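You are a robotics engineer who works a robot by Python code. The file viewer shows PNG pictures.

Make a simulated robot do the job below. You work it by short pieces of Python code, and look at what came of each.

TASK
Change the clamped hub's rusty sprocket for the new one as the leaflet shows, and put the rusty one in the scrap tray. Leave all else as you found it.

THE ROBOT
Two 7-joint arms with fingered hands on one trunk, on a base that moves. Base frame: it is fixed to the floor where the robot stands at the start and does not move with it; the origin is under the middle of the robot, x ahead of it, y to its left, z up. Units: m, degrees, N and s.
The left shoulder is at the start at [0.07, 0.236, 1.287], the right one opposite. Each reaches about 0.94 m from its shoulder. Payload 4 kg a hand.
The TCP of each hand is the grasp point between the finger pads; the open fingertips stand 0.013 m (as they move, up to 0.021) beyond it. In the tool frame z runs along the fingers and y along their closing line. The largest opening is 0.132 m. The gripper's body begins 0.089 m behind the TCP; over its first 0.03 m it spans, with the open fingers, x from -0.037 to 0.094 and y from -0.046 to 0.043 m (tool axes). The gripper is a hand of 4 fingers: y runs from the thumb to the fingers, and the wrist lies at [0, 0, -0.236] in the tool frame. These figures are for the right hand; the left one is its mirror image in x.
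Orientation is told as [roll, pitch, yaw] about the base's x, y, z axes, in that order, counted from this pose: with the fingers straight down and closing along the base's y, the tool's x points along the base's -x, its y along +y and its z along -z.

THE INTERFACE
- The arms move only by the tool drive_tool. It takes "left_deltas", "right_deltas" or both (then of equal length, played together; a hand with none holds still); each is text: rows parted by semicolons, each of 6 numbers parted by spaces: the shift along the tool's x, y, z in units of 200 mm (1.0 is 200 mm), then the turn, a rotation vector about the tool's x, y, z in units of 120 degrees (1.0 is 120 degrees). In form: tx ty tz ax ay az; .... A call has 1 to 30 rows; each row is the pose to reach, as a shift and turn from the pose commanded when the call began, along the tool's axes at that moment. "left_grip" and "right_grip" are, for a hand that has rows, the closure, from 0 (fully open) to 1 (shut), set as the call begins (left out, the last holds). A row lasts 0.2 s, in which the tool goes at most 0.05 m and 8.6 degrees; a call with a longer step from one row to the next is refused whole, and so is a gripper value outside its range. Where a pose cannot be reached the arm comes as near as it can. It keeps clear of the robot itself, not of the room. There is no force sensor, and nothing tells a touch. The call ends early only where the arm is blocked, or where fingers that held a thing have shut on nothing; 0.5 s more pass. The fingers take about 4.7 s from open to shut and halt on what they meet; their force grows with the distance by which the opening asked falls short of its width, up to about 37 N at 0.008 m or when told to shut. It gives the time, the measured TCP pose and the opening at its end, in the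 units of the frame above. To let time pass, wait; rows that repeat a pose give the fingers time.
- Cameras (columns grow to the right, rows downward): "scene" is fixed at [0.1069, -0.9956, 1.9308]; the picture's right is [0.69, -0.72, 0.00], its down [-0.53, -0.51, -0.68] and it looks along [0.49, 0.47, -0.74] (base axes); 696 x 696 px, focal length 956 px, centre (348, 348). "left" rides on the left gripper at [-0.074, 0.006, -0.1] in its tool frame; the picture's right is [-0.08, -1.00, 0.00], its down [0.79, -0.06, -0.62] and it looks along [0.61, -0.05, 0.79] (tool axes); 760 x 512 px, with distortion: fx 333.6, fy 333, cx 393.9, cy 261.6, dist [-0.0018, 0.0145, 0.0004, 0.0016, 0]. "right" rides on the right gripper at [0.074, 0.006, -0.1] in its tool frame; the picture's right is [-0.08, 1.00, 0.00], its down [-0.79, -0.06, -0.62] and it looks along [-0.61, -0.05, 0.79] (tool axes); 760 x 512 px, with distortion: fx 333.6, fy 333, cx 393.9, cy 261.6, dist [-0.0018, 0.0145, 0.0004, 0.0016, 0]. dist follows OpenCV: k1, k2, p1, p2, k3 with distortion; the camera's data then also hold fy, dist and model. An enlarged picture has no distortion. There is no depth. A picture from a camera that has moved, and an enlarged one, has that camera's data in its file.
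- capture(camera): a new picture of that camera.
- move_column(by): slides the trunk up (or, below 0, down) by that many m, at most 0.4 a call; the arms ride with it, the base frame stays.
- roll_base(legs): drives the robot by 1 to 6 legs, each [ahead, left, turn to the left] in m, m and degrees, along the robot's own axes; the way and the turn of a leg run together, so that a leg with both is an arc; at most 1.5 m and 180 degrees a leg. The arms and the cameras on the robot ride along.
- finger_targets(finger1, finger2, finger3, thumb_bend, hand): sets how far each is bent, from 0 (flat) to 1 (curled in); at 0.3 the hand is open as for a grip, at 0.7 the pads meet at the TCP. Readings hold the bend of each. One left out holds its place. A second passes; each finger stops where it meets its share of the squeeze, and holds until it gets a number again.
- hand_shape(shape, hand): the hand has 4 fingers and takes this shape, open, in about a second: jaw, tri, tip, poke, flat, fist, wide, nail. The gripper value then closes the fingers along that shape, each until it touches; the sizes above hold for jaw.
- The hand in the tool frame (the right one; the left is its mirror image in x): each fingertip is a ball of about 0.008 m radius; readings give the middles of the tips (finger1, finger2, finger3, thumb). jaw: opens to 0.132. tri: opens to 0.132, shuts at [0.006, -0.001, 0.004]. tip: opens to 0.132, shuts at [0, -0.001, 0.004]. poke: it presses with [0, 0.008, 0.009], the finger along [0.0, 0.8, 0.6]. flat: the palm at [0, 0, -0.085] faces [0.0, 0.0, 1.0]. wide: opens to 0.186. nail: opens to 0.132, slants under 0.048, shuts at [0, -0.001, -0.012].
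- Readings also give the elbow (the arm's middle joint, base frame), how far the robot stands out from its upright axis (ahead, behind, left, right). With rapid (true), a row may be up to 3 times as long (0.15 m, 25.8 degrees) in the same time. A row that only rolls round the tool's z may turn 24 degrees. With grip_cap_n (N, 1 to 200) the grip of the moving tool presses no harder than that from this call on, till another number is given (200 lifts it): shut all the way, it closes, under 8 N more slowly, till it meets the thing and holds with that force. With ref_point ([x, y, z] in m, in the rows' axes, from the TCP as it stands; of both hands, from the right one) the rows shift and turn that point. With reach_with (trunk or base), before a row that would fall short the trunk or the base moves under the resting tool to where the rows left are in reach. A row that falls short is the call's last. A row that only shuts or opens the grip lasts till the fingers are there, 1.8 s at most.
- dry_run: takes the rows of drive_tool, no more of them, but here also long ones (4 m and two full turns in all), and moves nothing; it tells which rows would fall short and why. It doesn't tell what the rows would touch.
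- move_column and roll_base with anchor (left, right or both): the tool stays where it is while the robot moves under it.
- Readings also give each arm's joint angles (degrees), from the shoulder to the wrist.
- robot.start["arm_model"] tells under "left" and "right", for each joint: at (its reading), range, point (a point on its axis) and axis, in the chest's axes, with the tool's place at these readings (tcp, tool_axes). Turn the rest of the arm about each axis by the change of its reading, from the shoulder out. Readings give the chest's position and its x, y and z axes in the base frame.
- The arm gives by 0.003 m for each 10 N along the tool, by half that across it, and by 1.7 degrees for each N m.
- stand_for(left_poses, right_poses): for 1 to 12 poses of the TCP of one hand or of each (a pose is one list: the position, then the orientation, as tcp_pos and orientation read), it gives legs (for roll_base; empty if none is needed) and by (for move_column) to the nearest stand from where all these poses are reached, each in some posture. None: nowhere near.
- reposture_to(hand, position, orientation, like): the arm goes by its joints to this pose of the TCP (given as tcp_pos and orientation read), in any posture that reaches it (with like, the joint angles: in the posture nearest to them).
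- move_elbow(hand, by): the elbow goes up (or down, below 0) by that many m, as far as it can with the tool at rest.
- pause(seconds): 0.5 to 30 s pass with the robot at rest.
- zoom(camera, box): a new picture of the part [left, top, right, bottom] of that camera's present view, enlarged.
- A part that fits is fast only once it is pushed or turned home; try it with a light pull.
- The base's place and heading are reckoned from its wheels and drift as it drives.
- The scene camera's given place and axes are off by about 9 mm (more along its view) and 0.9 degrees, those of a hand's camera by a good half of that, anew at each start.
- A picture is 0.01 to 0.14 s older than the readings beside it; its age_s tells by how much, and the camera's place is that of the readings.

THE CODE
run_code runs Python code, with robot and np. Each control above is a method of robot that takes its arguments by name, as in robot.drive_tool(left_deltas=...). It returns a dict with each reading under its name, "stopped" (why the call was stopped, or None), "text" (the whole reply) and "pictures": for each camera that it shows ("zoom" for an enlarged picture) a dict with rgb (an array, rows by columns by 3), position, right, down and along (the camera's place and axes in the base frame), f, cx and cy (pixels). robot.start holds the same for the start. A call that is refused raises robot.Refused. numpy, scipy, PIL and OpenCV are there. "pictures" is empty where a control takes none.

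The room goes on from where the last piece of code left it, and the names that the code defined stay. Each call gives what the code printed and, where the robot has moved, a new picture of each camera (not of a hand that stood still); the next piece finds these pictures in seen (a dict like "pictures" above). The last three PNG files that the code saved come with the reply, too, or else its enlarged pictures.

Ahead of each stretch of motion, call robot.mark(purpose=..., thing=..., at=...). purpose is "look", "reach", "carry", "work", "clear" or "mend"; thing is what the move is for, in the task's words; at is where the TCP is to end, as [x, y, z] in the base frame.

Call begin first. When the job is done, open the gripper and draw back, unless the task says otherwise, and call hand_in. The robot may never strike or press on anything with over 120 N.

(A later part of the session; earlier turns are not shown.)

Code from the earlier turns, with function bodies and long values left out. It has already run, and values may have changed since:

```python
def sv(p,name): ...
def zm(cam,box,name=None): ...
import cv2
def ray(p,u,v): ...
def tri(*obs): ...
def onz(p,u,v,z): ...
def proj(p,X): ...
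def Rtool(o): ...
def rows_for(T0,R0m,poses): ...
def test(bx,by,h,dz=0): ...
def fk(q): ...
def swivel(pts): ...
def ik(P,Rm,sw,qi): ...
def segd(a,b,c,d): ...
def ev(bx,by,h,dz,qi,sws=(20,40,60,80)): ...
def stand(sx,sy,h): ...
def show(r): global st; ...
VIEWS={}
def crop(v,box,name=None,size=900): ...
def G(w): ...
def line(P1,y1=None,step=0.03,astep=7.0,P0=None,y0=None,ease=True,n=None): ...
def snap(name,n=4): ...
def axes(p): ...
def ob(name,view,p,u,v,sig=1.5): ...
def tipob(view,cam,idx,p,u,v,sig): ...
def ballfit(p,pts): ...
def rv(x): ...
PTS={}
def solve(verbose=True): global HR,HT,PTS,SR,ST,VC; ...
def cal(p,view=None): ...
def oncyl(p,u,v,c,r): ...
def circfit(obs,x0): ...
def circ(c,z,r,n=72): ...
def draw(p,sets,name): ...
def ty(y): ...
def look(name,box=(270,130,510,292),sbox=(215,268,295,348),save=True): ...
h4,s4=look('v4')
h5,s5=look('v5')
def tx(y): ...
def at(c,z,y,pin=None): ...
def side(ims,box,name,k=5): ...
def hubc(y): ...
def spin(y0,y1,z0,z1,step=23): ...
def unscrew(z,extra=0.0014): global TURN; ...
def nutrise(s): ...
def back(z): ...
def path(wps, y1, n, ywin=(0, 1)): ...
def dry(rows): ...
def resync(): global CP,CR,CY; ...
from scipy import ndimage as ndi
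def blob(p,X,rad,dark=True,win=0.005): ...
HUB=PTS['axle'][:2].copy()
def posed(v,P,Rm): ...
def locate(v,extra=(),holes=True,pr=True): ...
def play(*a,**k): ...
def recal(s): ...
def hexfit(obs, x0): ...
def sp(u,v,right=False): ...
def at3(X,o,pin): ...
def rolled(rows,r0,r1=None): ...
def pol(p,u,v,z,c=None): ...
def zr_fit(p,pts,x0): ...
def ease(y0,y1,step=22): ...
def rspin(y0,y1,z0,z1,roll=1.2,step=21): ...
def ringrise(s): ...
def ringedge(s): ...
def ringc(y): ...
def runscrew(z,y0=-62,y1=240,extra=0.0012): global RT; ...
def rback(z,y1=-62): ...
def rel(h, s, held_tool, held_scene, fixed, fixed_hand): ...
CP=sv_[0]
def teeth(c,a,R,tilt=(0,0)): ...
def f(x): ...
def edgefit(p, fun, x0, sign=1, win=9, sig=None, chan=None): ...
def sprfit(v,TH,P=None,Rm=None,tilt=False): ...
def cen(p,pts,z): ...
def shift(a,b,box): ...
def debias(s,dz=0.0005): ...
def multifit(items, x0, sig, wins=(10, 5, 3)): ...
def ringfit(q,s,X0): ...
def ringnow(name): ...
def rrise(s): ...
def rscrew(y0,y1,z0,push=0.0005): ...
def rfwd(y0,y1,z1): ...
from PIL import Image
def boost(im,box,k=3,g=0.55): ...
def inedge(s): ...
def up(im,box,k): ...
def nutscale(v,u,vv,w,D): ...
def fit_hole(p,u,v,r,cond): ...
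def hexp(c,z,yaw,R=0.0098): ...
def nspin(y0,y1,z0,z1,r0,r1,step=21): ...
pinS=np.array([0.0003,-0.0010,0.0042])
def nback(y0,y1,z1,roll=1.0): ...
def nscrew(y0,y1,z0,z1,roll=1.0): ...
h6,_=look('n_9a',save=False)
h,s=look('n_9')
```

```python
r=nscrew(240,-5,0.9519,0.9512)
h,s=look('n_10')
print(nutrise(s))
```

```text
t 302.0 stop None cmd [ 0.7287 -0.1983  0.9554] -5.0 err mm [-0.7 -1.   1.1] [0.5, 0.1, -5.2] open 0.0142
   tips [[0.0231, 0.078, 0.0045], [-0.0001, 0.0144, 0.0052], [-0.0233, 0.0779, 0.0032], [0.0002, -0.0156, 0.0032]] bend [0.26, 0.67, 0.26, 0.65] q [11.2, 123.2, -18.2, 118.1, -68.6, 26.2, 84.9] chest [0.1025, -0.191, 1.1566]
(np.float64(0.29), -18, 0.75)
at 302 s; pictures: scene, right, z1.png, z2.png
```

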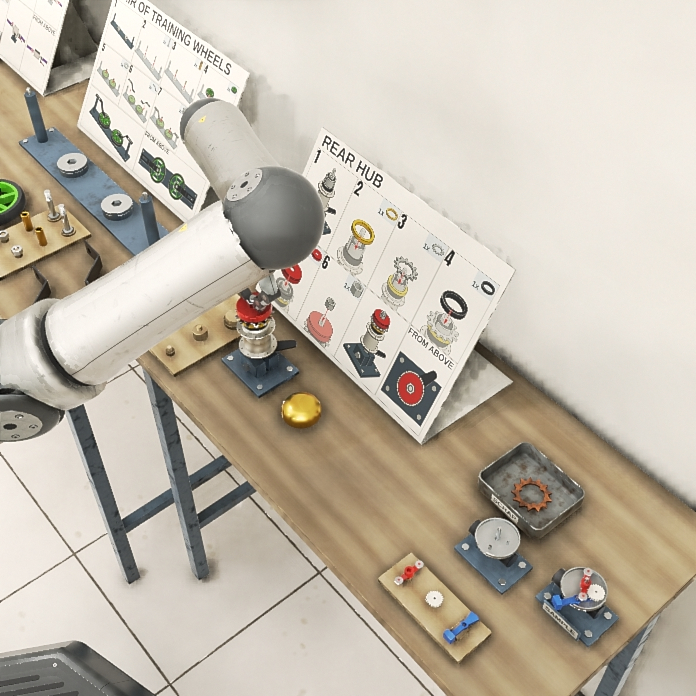

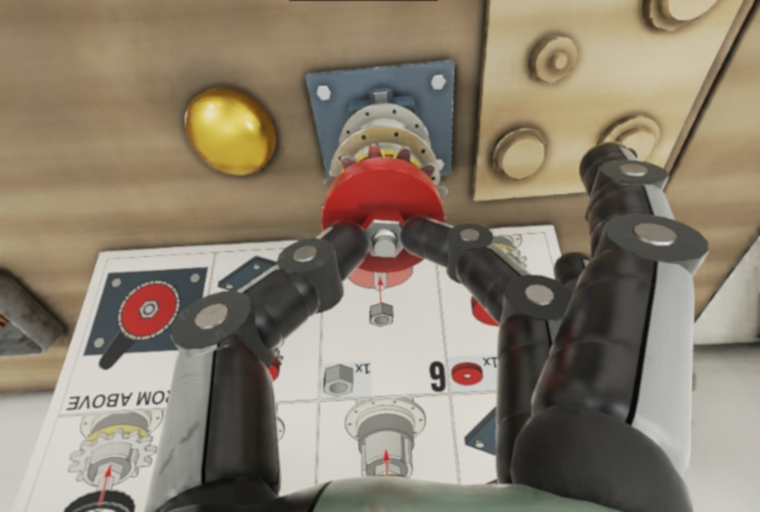

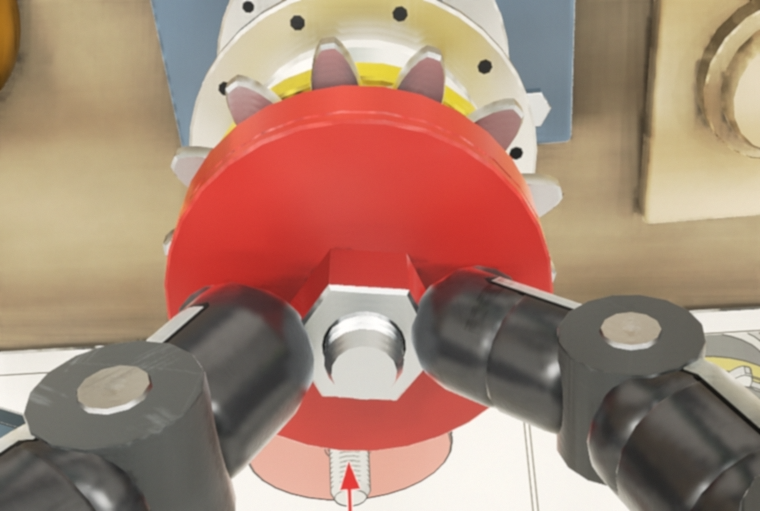

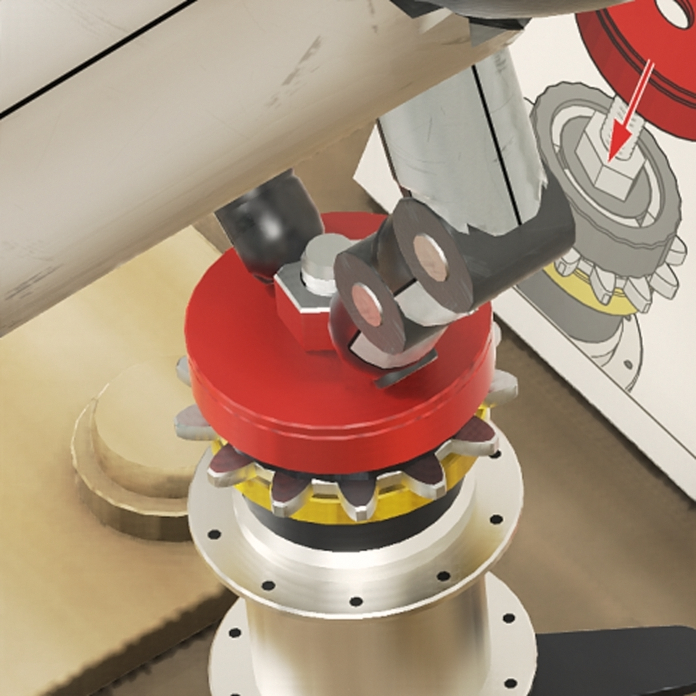

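```python
bx=(260,225,410,365)
Image.fromarray(np.hstack([up(x['rgb'],bx,3) for x in (s4,s5,s)])).save('z1.png')
print(s4['f'],s4['cx'],s['f'],s['cx'])
hw,_=look('n_10w',box=(200,20,560,263),save=False)
qw=locate(VIEWS['n_10w']);q=posed(VIEWS['n_10'],qw['P'],qw['Rm'])
a=onz(q,328,284,0.9513);b_=onz(q,410,289,0.9513);d=b_-a;print('edge dir',np.degrees(np.arctan2(d[1],d[0]))%60,np.linalg.norm(d))
draw(q,[np.array([PTS['n%d'%i] for i in range(6)])],'z2.png')
```

```text
8318.3 1156.6 8318.3 1156.6
n 6 res 0.8 P [ 0.7282 -0.1987  0.9565] P-cmd [-0.4 -0.4  1.1] rot [-0.46  0.15 -0.21] axle in tool [-0.3 -0.2 -0.7]
edge dir 15.335379655051113 0.010034367716629255
at 302 s; pictures: z1.png, z2.png
```

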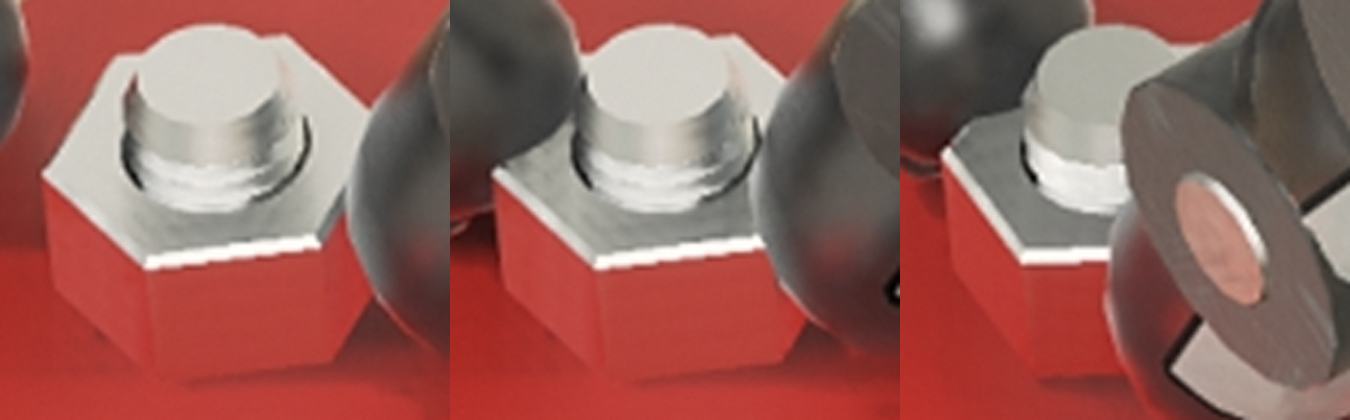

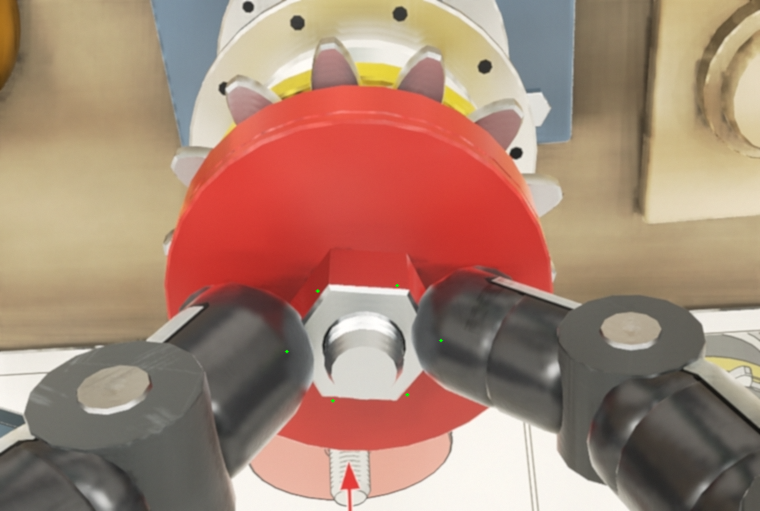

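```python
s10_=s
r=play([at3([*ringc(-5),z],[1.0,0,-5],pinS) for z in (0.9524,0.9534)])
h,s11_=look('n_11',save=False)
robot.mark(purpose='clear',thing='axle nut',at=[float(x) for x in CP])
r=play([at3([*ringc(-5),0.9534],[1.0,0,-5],pinS)],grip=G(0.04))
h,s=look('n_12')
Image.fromarray(np.hstack([up(x['rgb'],bx,3) for x in (s4,s11_,s)])).save('z3.png')
```

```text
t 302.8 stop None cmd [ 0.7287 -0.1983  0.9576] -5 err mm [-0.8  0.2  0.4] [0.6, 0.1, -5.2] open 0.0141
   tips [[0.0231, 0.078, 0.0045], [-0.0001, 0.0144, 0.0052], [-0.0233, 0.0779, 0.0032], [0.0002, -0.0156, 0.0032]] bend [0.26, 0.67, 0.26, 0.65] q [11.4, 123.2, -18.2, 118.2, -68.6, 26.3, 85.0] chest [0.1026, -0.1911, 1.1566]
t 305.2 stop None cmd [ 0.7287 -0.1983  0.9576] -5 err mm [ 0.1 -0.1  1.9] [0.9, 0.1, -5.1] open 0.0407
   tips [[0.0229, 0.1034, -0.0122], [0.0002, 0.0278, 0.0057], [-0.0229, 0.1007, -0.0097], [-0.0002, -0.0292, 0.0034]] bend [0.0, 0.58, 0.02, 0.57] q [11.8, 123.3, -18.4, 118.3, -68.6, 26.2, 85.0] chest [0.103, -0.1911, 1.1567]
at 305 s; pictures: scene, right, z1.png, z2.png, z3.png
```

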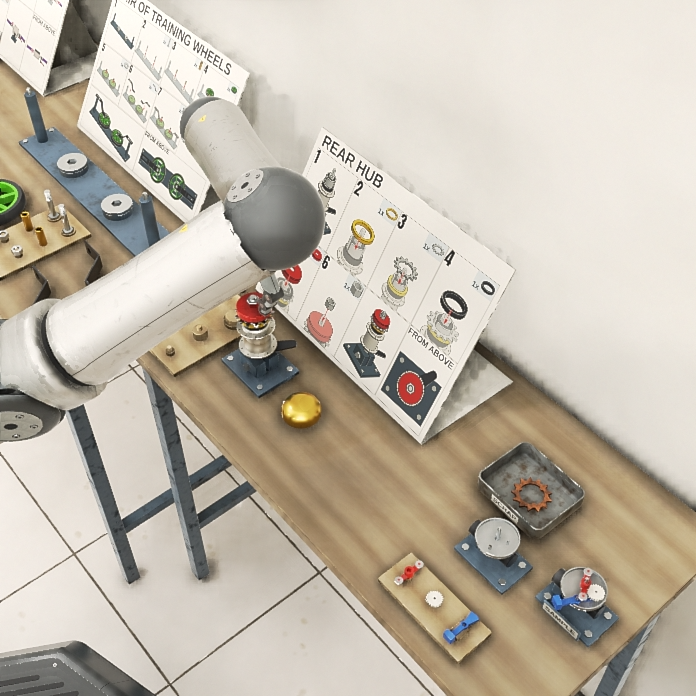

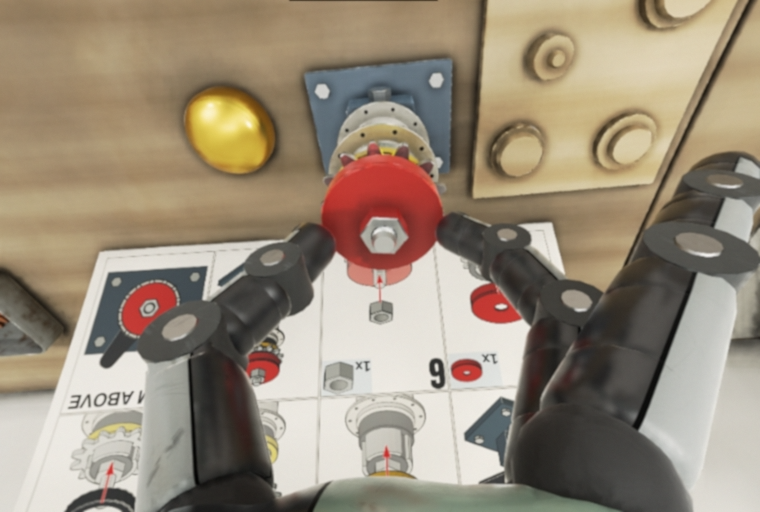

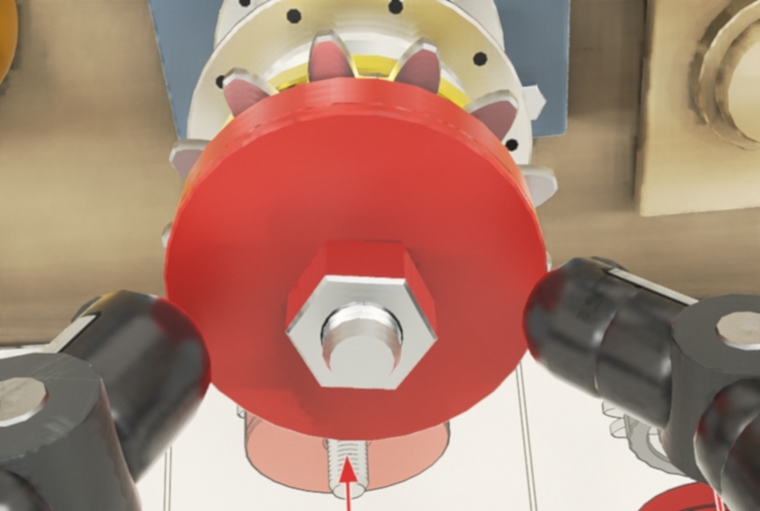

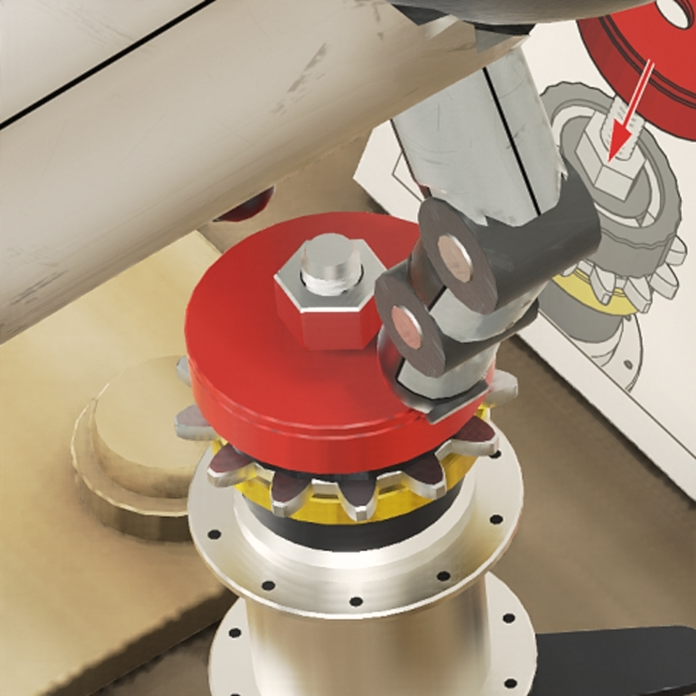

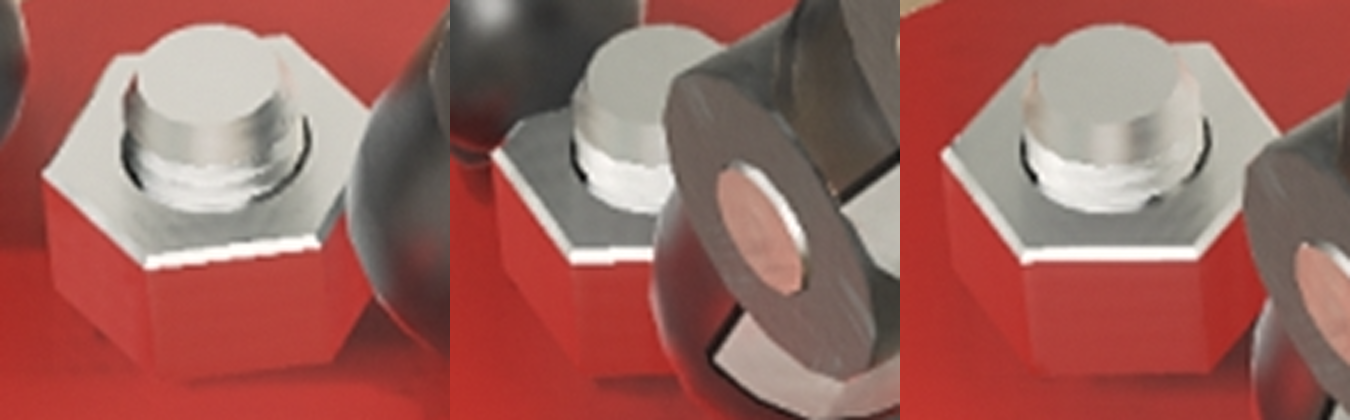

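```python
def frontz(sx,x0,x1):
    g=sx['rgb'][...,1].astype(float);pts=[]
    for x in range(x0,x1):
        d=np.diff(ndi.gaussian_filter1d(g[298:324,x],0.7));j=d.argmin();dj=0.5*(d[j-1]-d[j+1])/(d[j-1]-2*d[j]+d[j+1]);pts.append((x,298.5+j+dj))
    pts=np.array(pts);k=np.polyfit(pts[:,0],pts[:,1],1);out=[]
    for z in (0.950,0.953):
        a=onz(sdz,x0,np.polyval(k,x0),z);b2=onz(sdz,x1,np.polyval(k,x1),z);t=(b2-a)[:2];t/=np.linalg.norm(t);n=np.array([t[1],-t[0]]);out.append((a[:2]-HUB)@n)
    return round(1000*np.interp(0.0085,out,[0.950,0.953]),3),round(np.degrees(np.arctan2(t[1],t[0]))%60,1)
sdz=debias(s)
print('first',frontz(s4,313,362),frontz(s5,313,355),'now',frontz(s,305,357))
def bore(sx):
    g=sx['rgb'][...,1].astype(float);o=[]
    for x in range(322,338):
        d=np.diff(ndi.gaussian_filter1d(g[288:304,x],0.7));j=4+d[4:12].argmin();o.append(288.5+j+0.5*(d[j-1]-d[j+1])/(d[j-1]-2*d[j]+d[j+1]))
    return np.median(o)
print(bore(s4),bore(s5),bore(s))
```

```text
first (np.float64(951.322), np.float64(24.6)) (np.float64(951.322), np.float64(24.6)) now (np.float64(951.294), np.float64(14.8))
295.3981164269104 295.4049517232729 295.4138811714629
at 305 s; pictures: none, as the robot has not moved
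```

```python
END=[0.60,-0.19,1.09]
robot.mark(purpose='clear',thing='hub',at=END)
rows=rolled(path([(0.3,[0.726,-0.198,1.0]),(0.65,[0.675,-0.195,1.06]),(1.0,END)],10,9,(0.3,1.0)),1.0,0.0)
dry(rows)
r=play(rows,grip=0.0)
zm('scene',[190,262,330,402],'z1.png');zm('scene',[465,425,605,565],'z2.png');zm('scene',[240,120,570,450],'z3.png')
```

```text
max step 0.032, 2.6 deg
every row is in reach
t 307.4 stop None cmd [ 0.6  -0.19  1.09] 10.0 err mm [ 1.  -0.6  1. ] [0.1, -0.2, 9.8] open 0.1316
   tips [[0.0229, 0.1034, -0.0122], [-0.0001, 0.0735, 0.0062], [-0.0229, 0.1007, -0.0097], [0.0002, -0.0752, 0.0036]] bend [0.0, 0.3, 0.02, 0.3] q [25.9, 138.6, -2.7, 133.8, -74.2, 50.0, 83.9] chest [0.1037, -0.1916, 1.1562]
at 307 s; pictures: scene, right, z1.png, z2.png, z3.png
```

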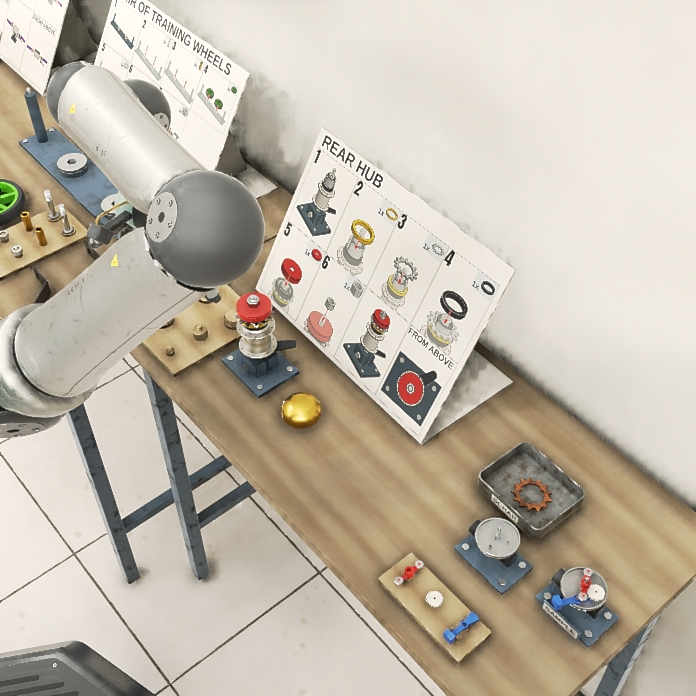

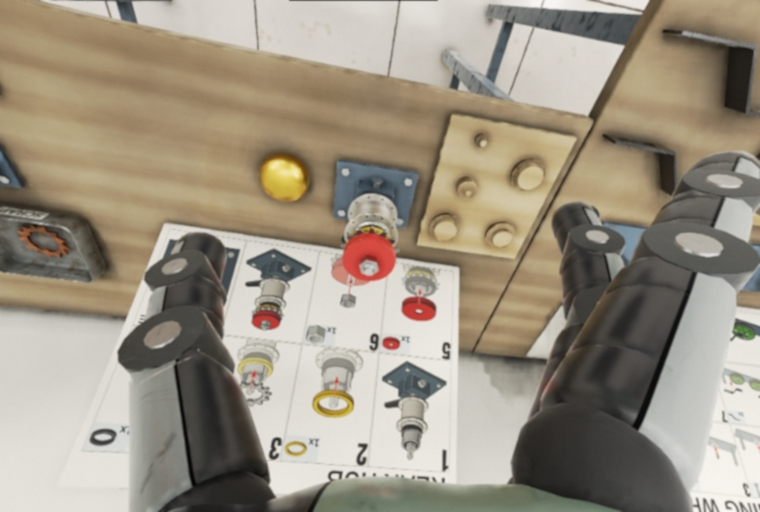

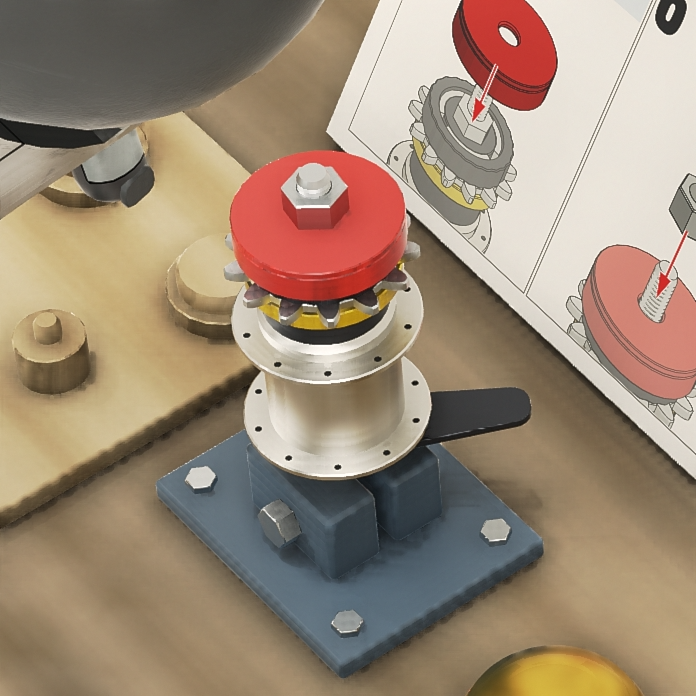

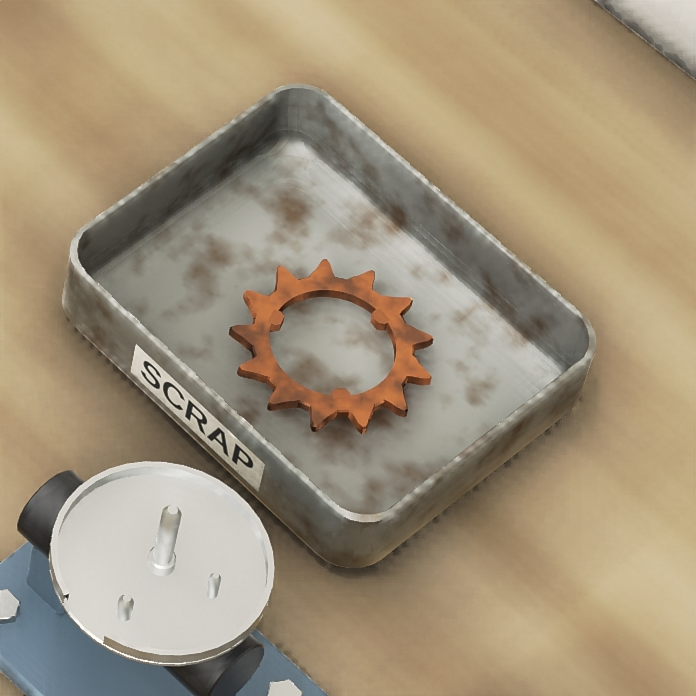

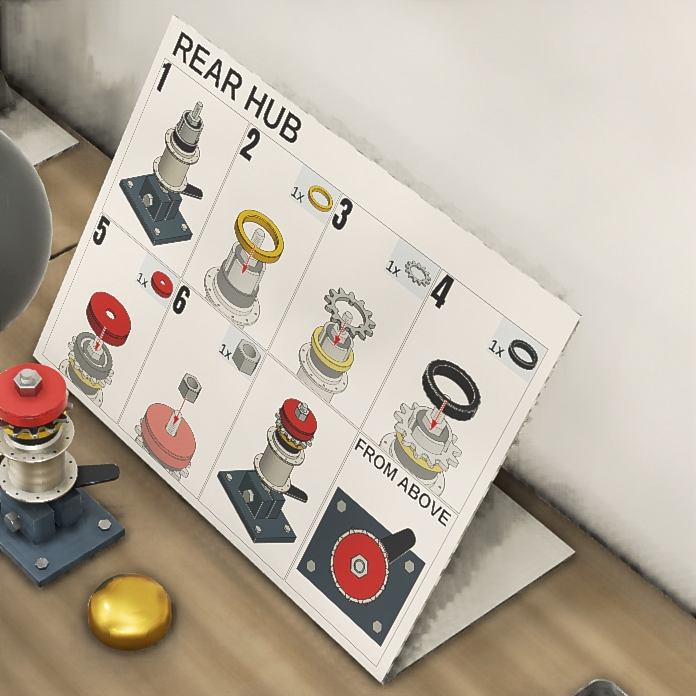

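```python
a=robot.start['pictures']['scene']['rgb'];b_=robot.capture(camera='scene')['pictures']['scene']['rgb']
d=np.clip(np.abs(cv2.GaussianBlur(a,(3,3),0).astype(int)-cv2.GaussianBlur(b_,(3,3),0).astype(int))*3,0,255).astype(np.uint8)
Image.fromarray(np.hstack([a,d])).save('z1.png')
```

```text
at 307 s; pictures: z1.png
```

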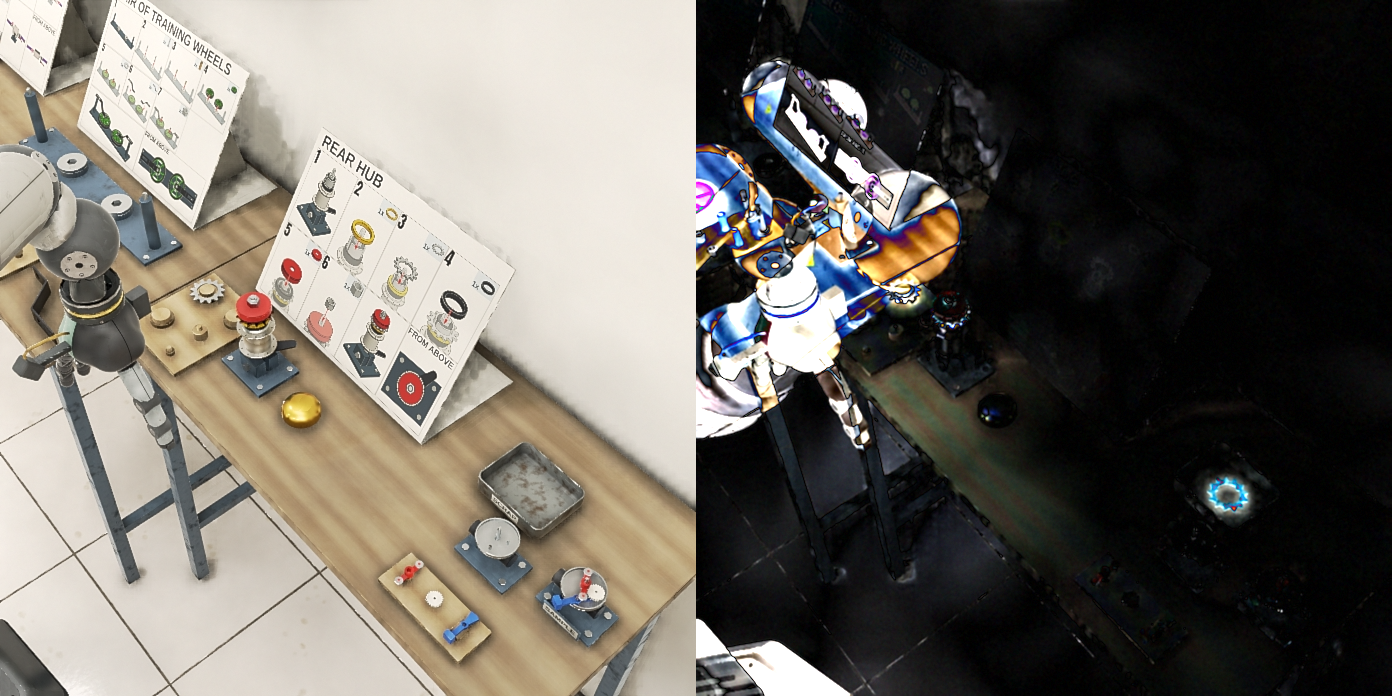

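Request:
hand_in()

```text
Handed in.
```

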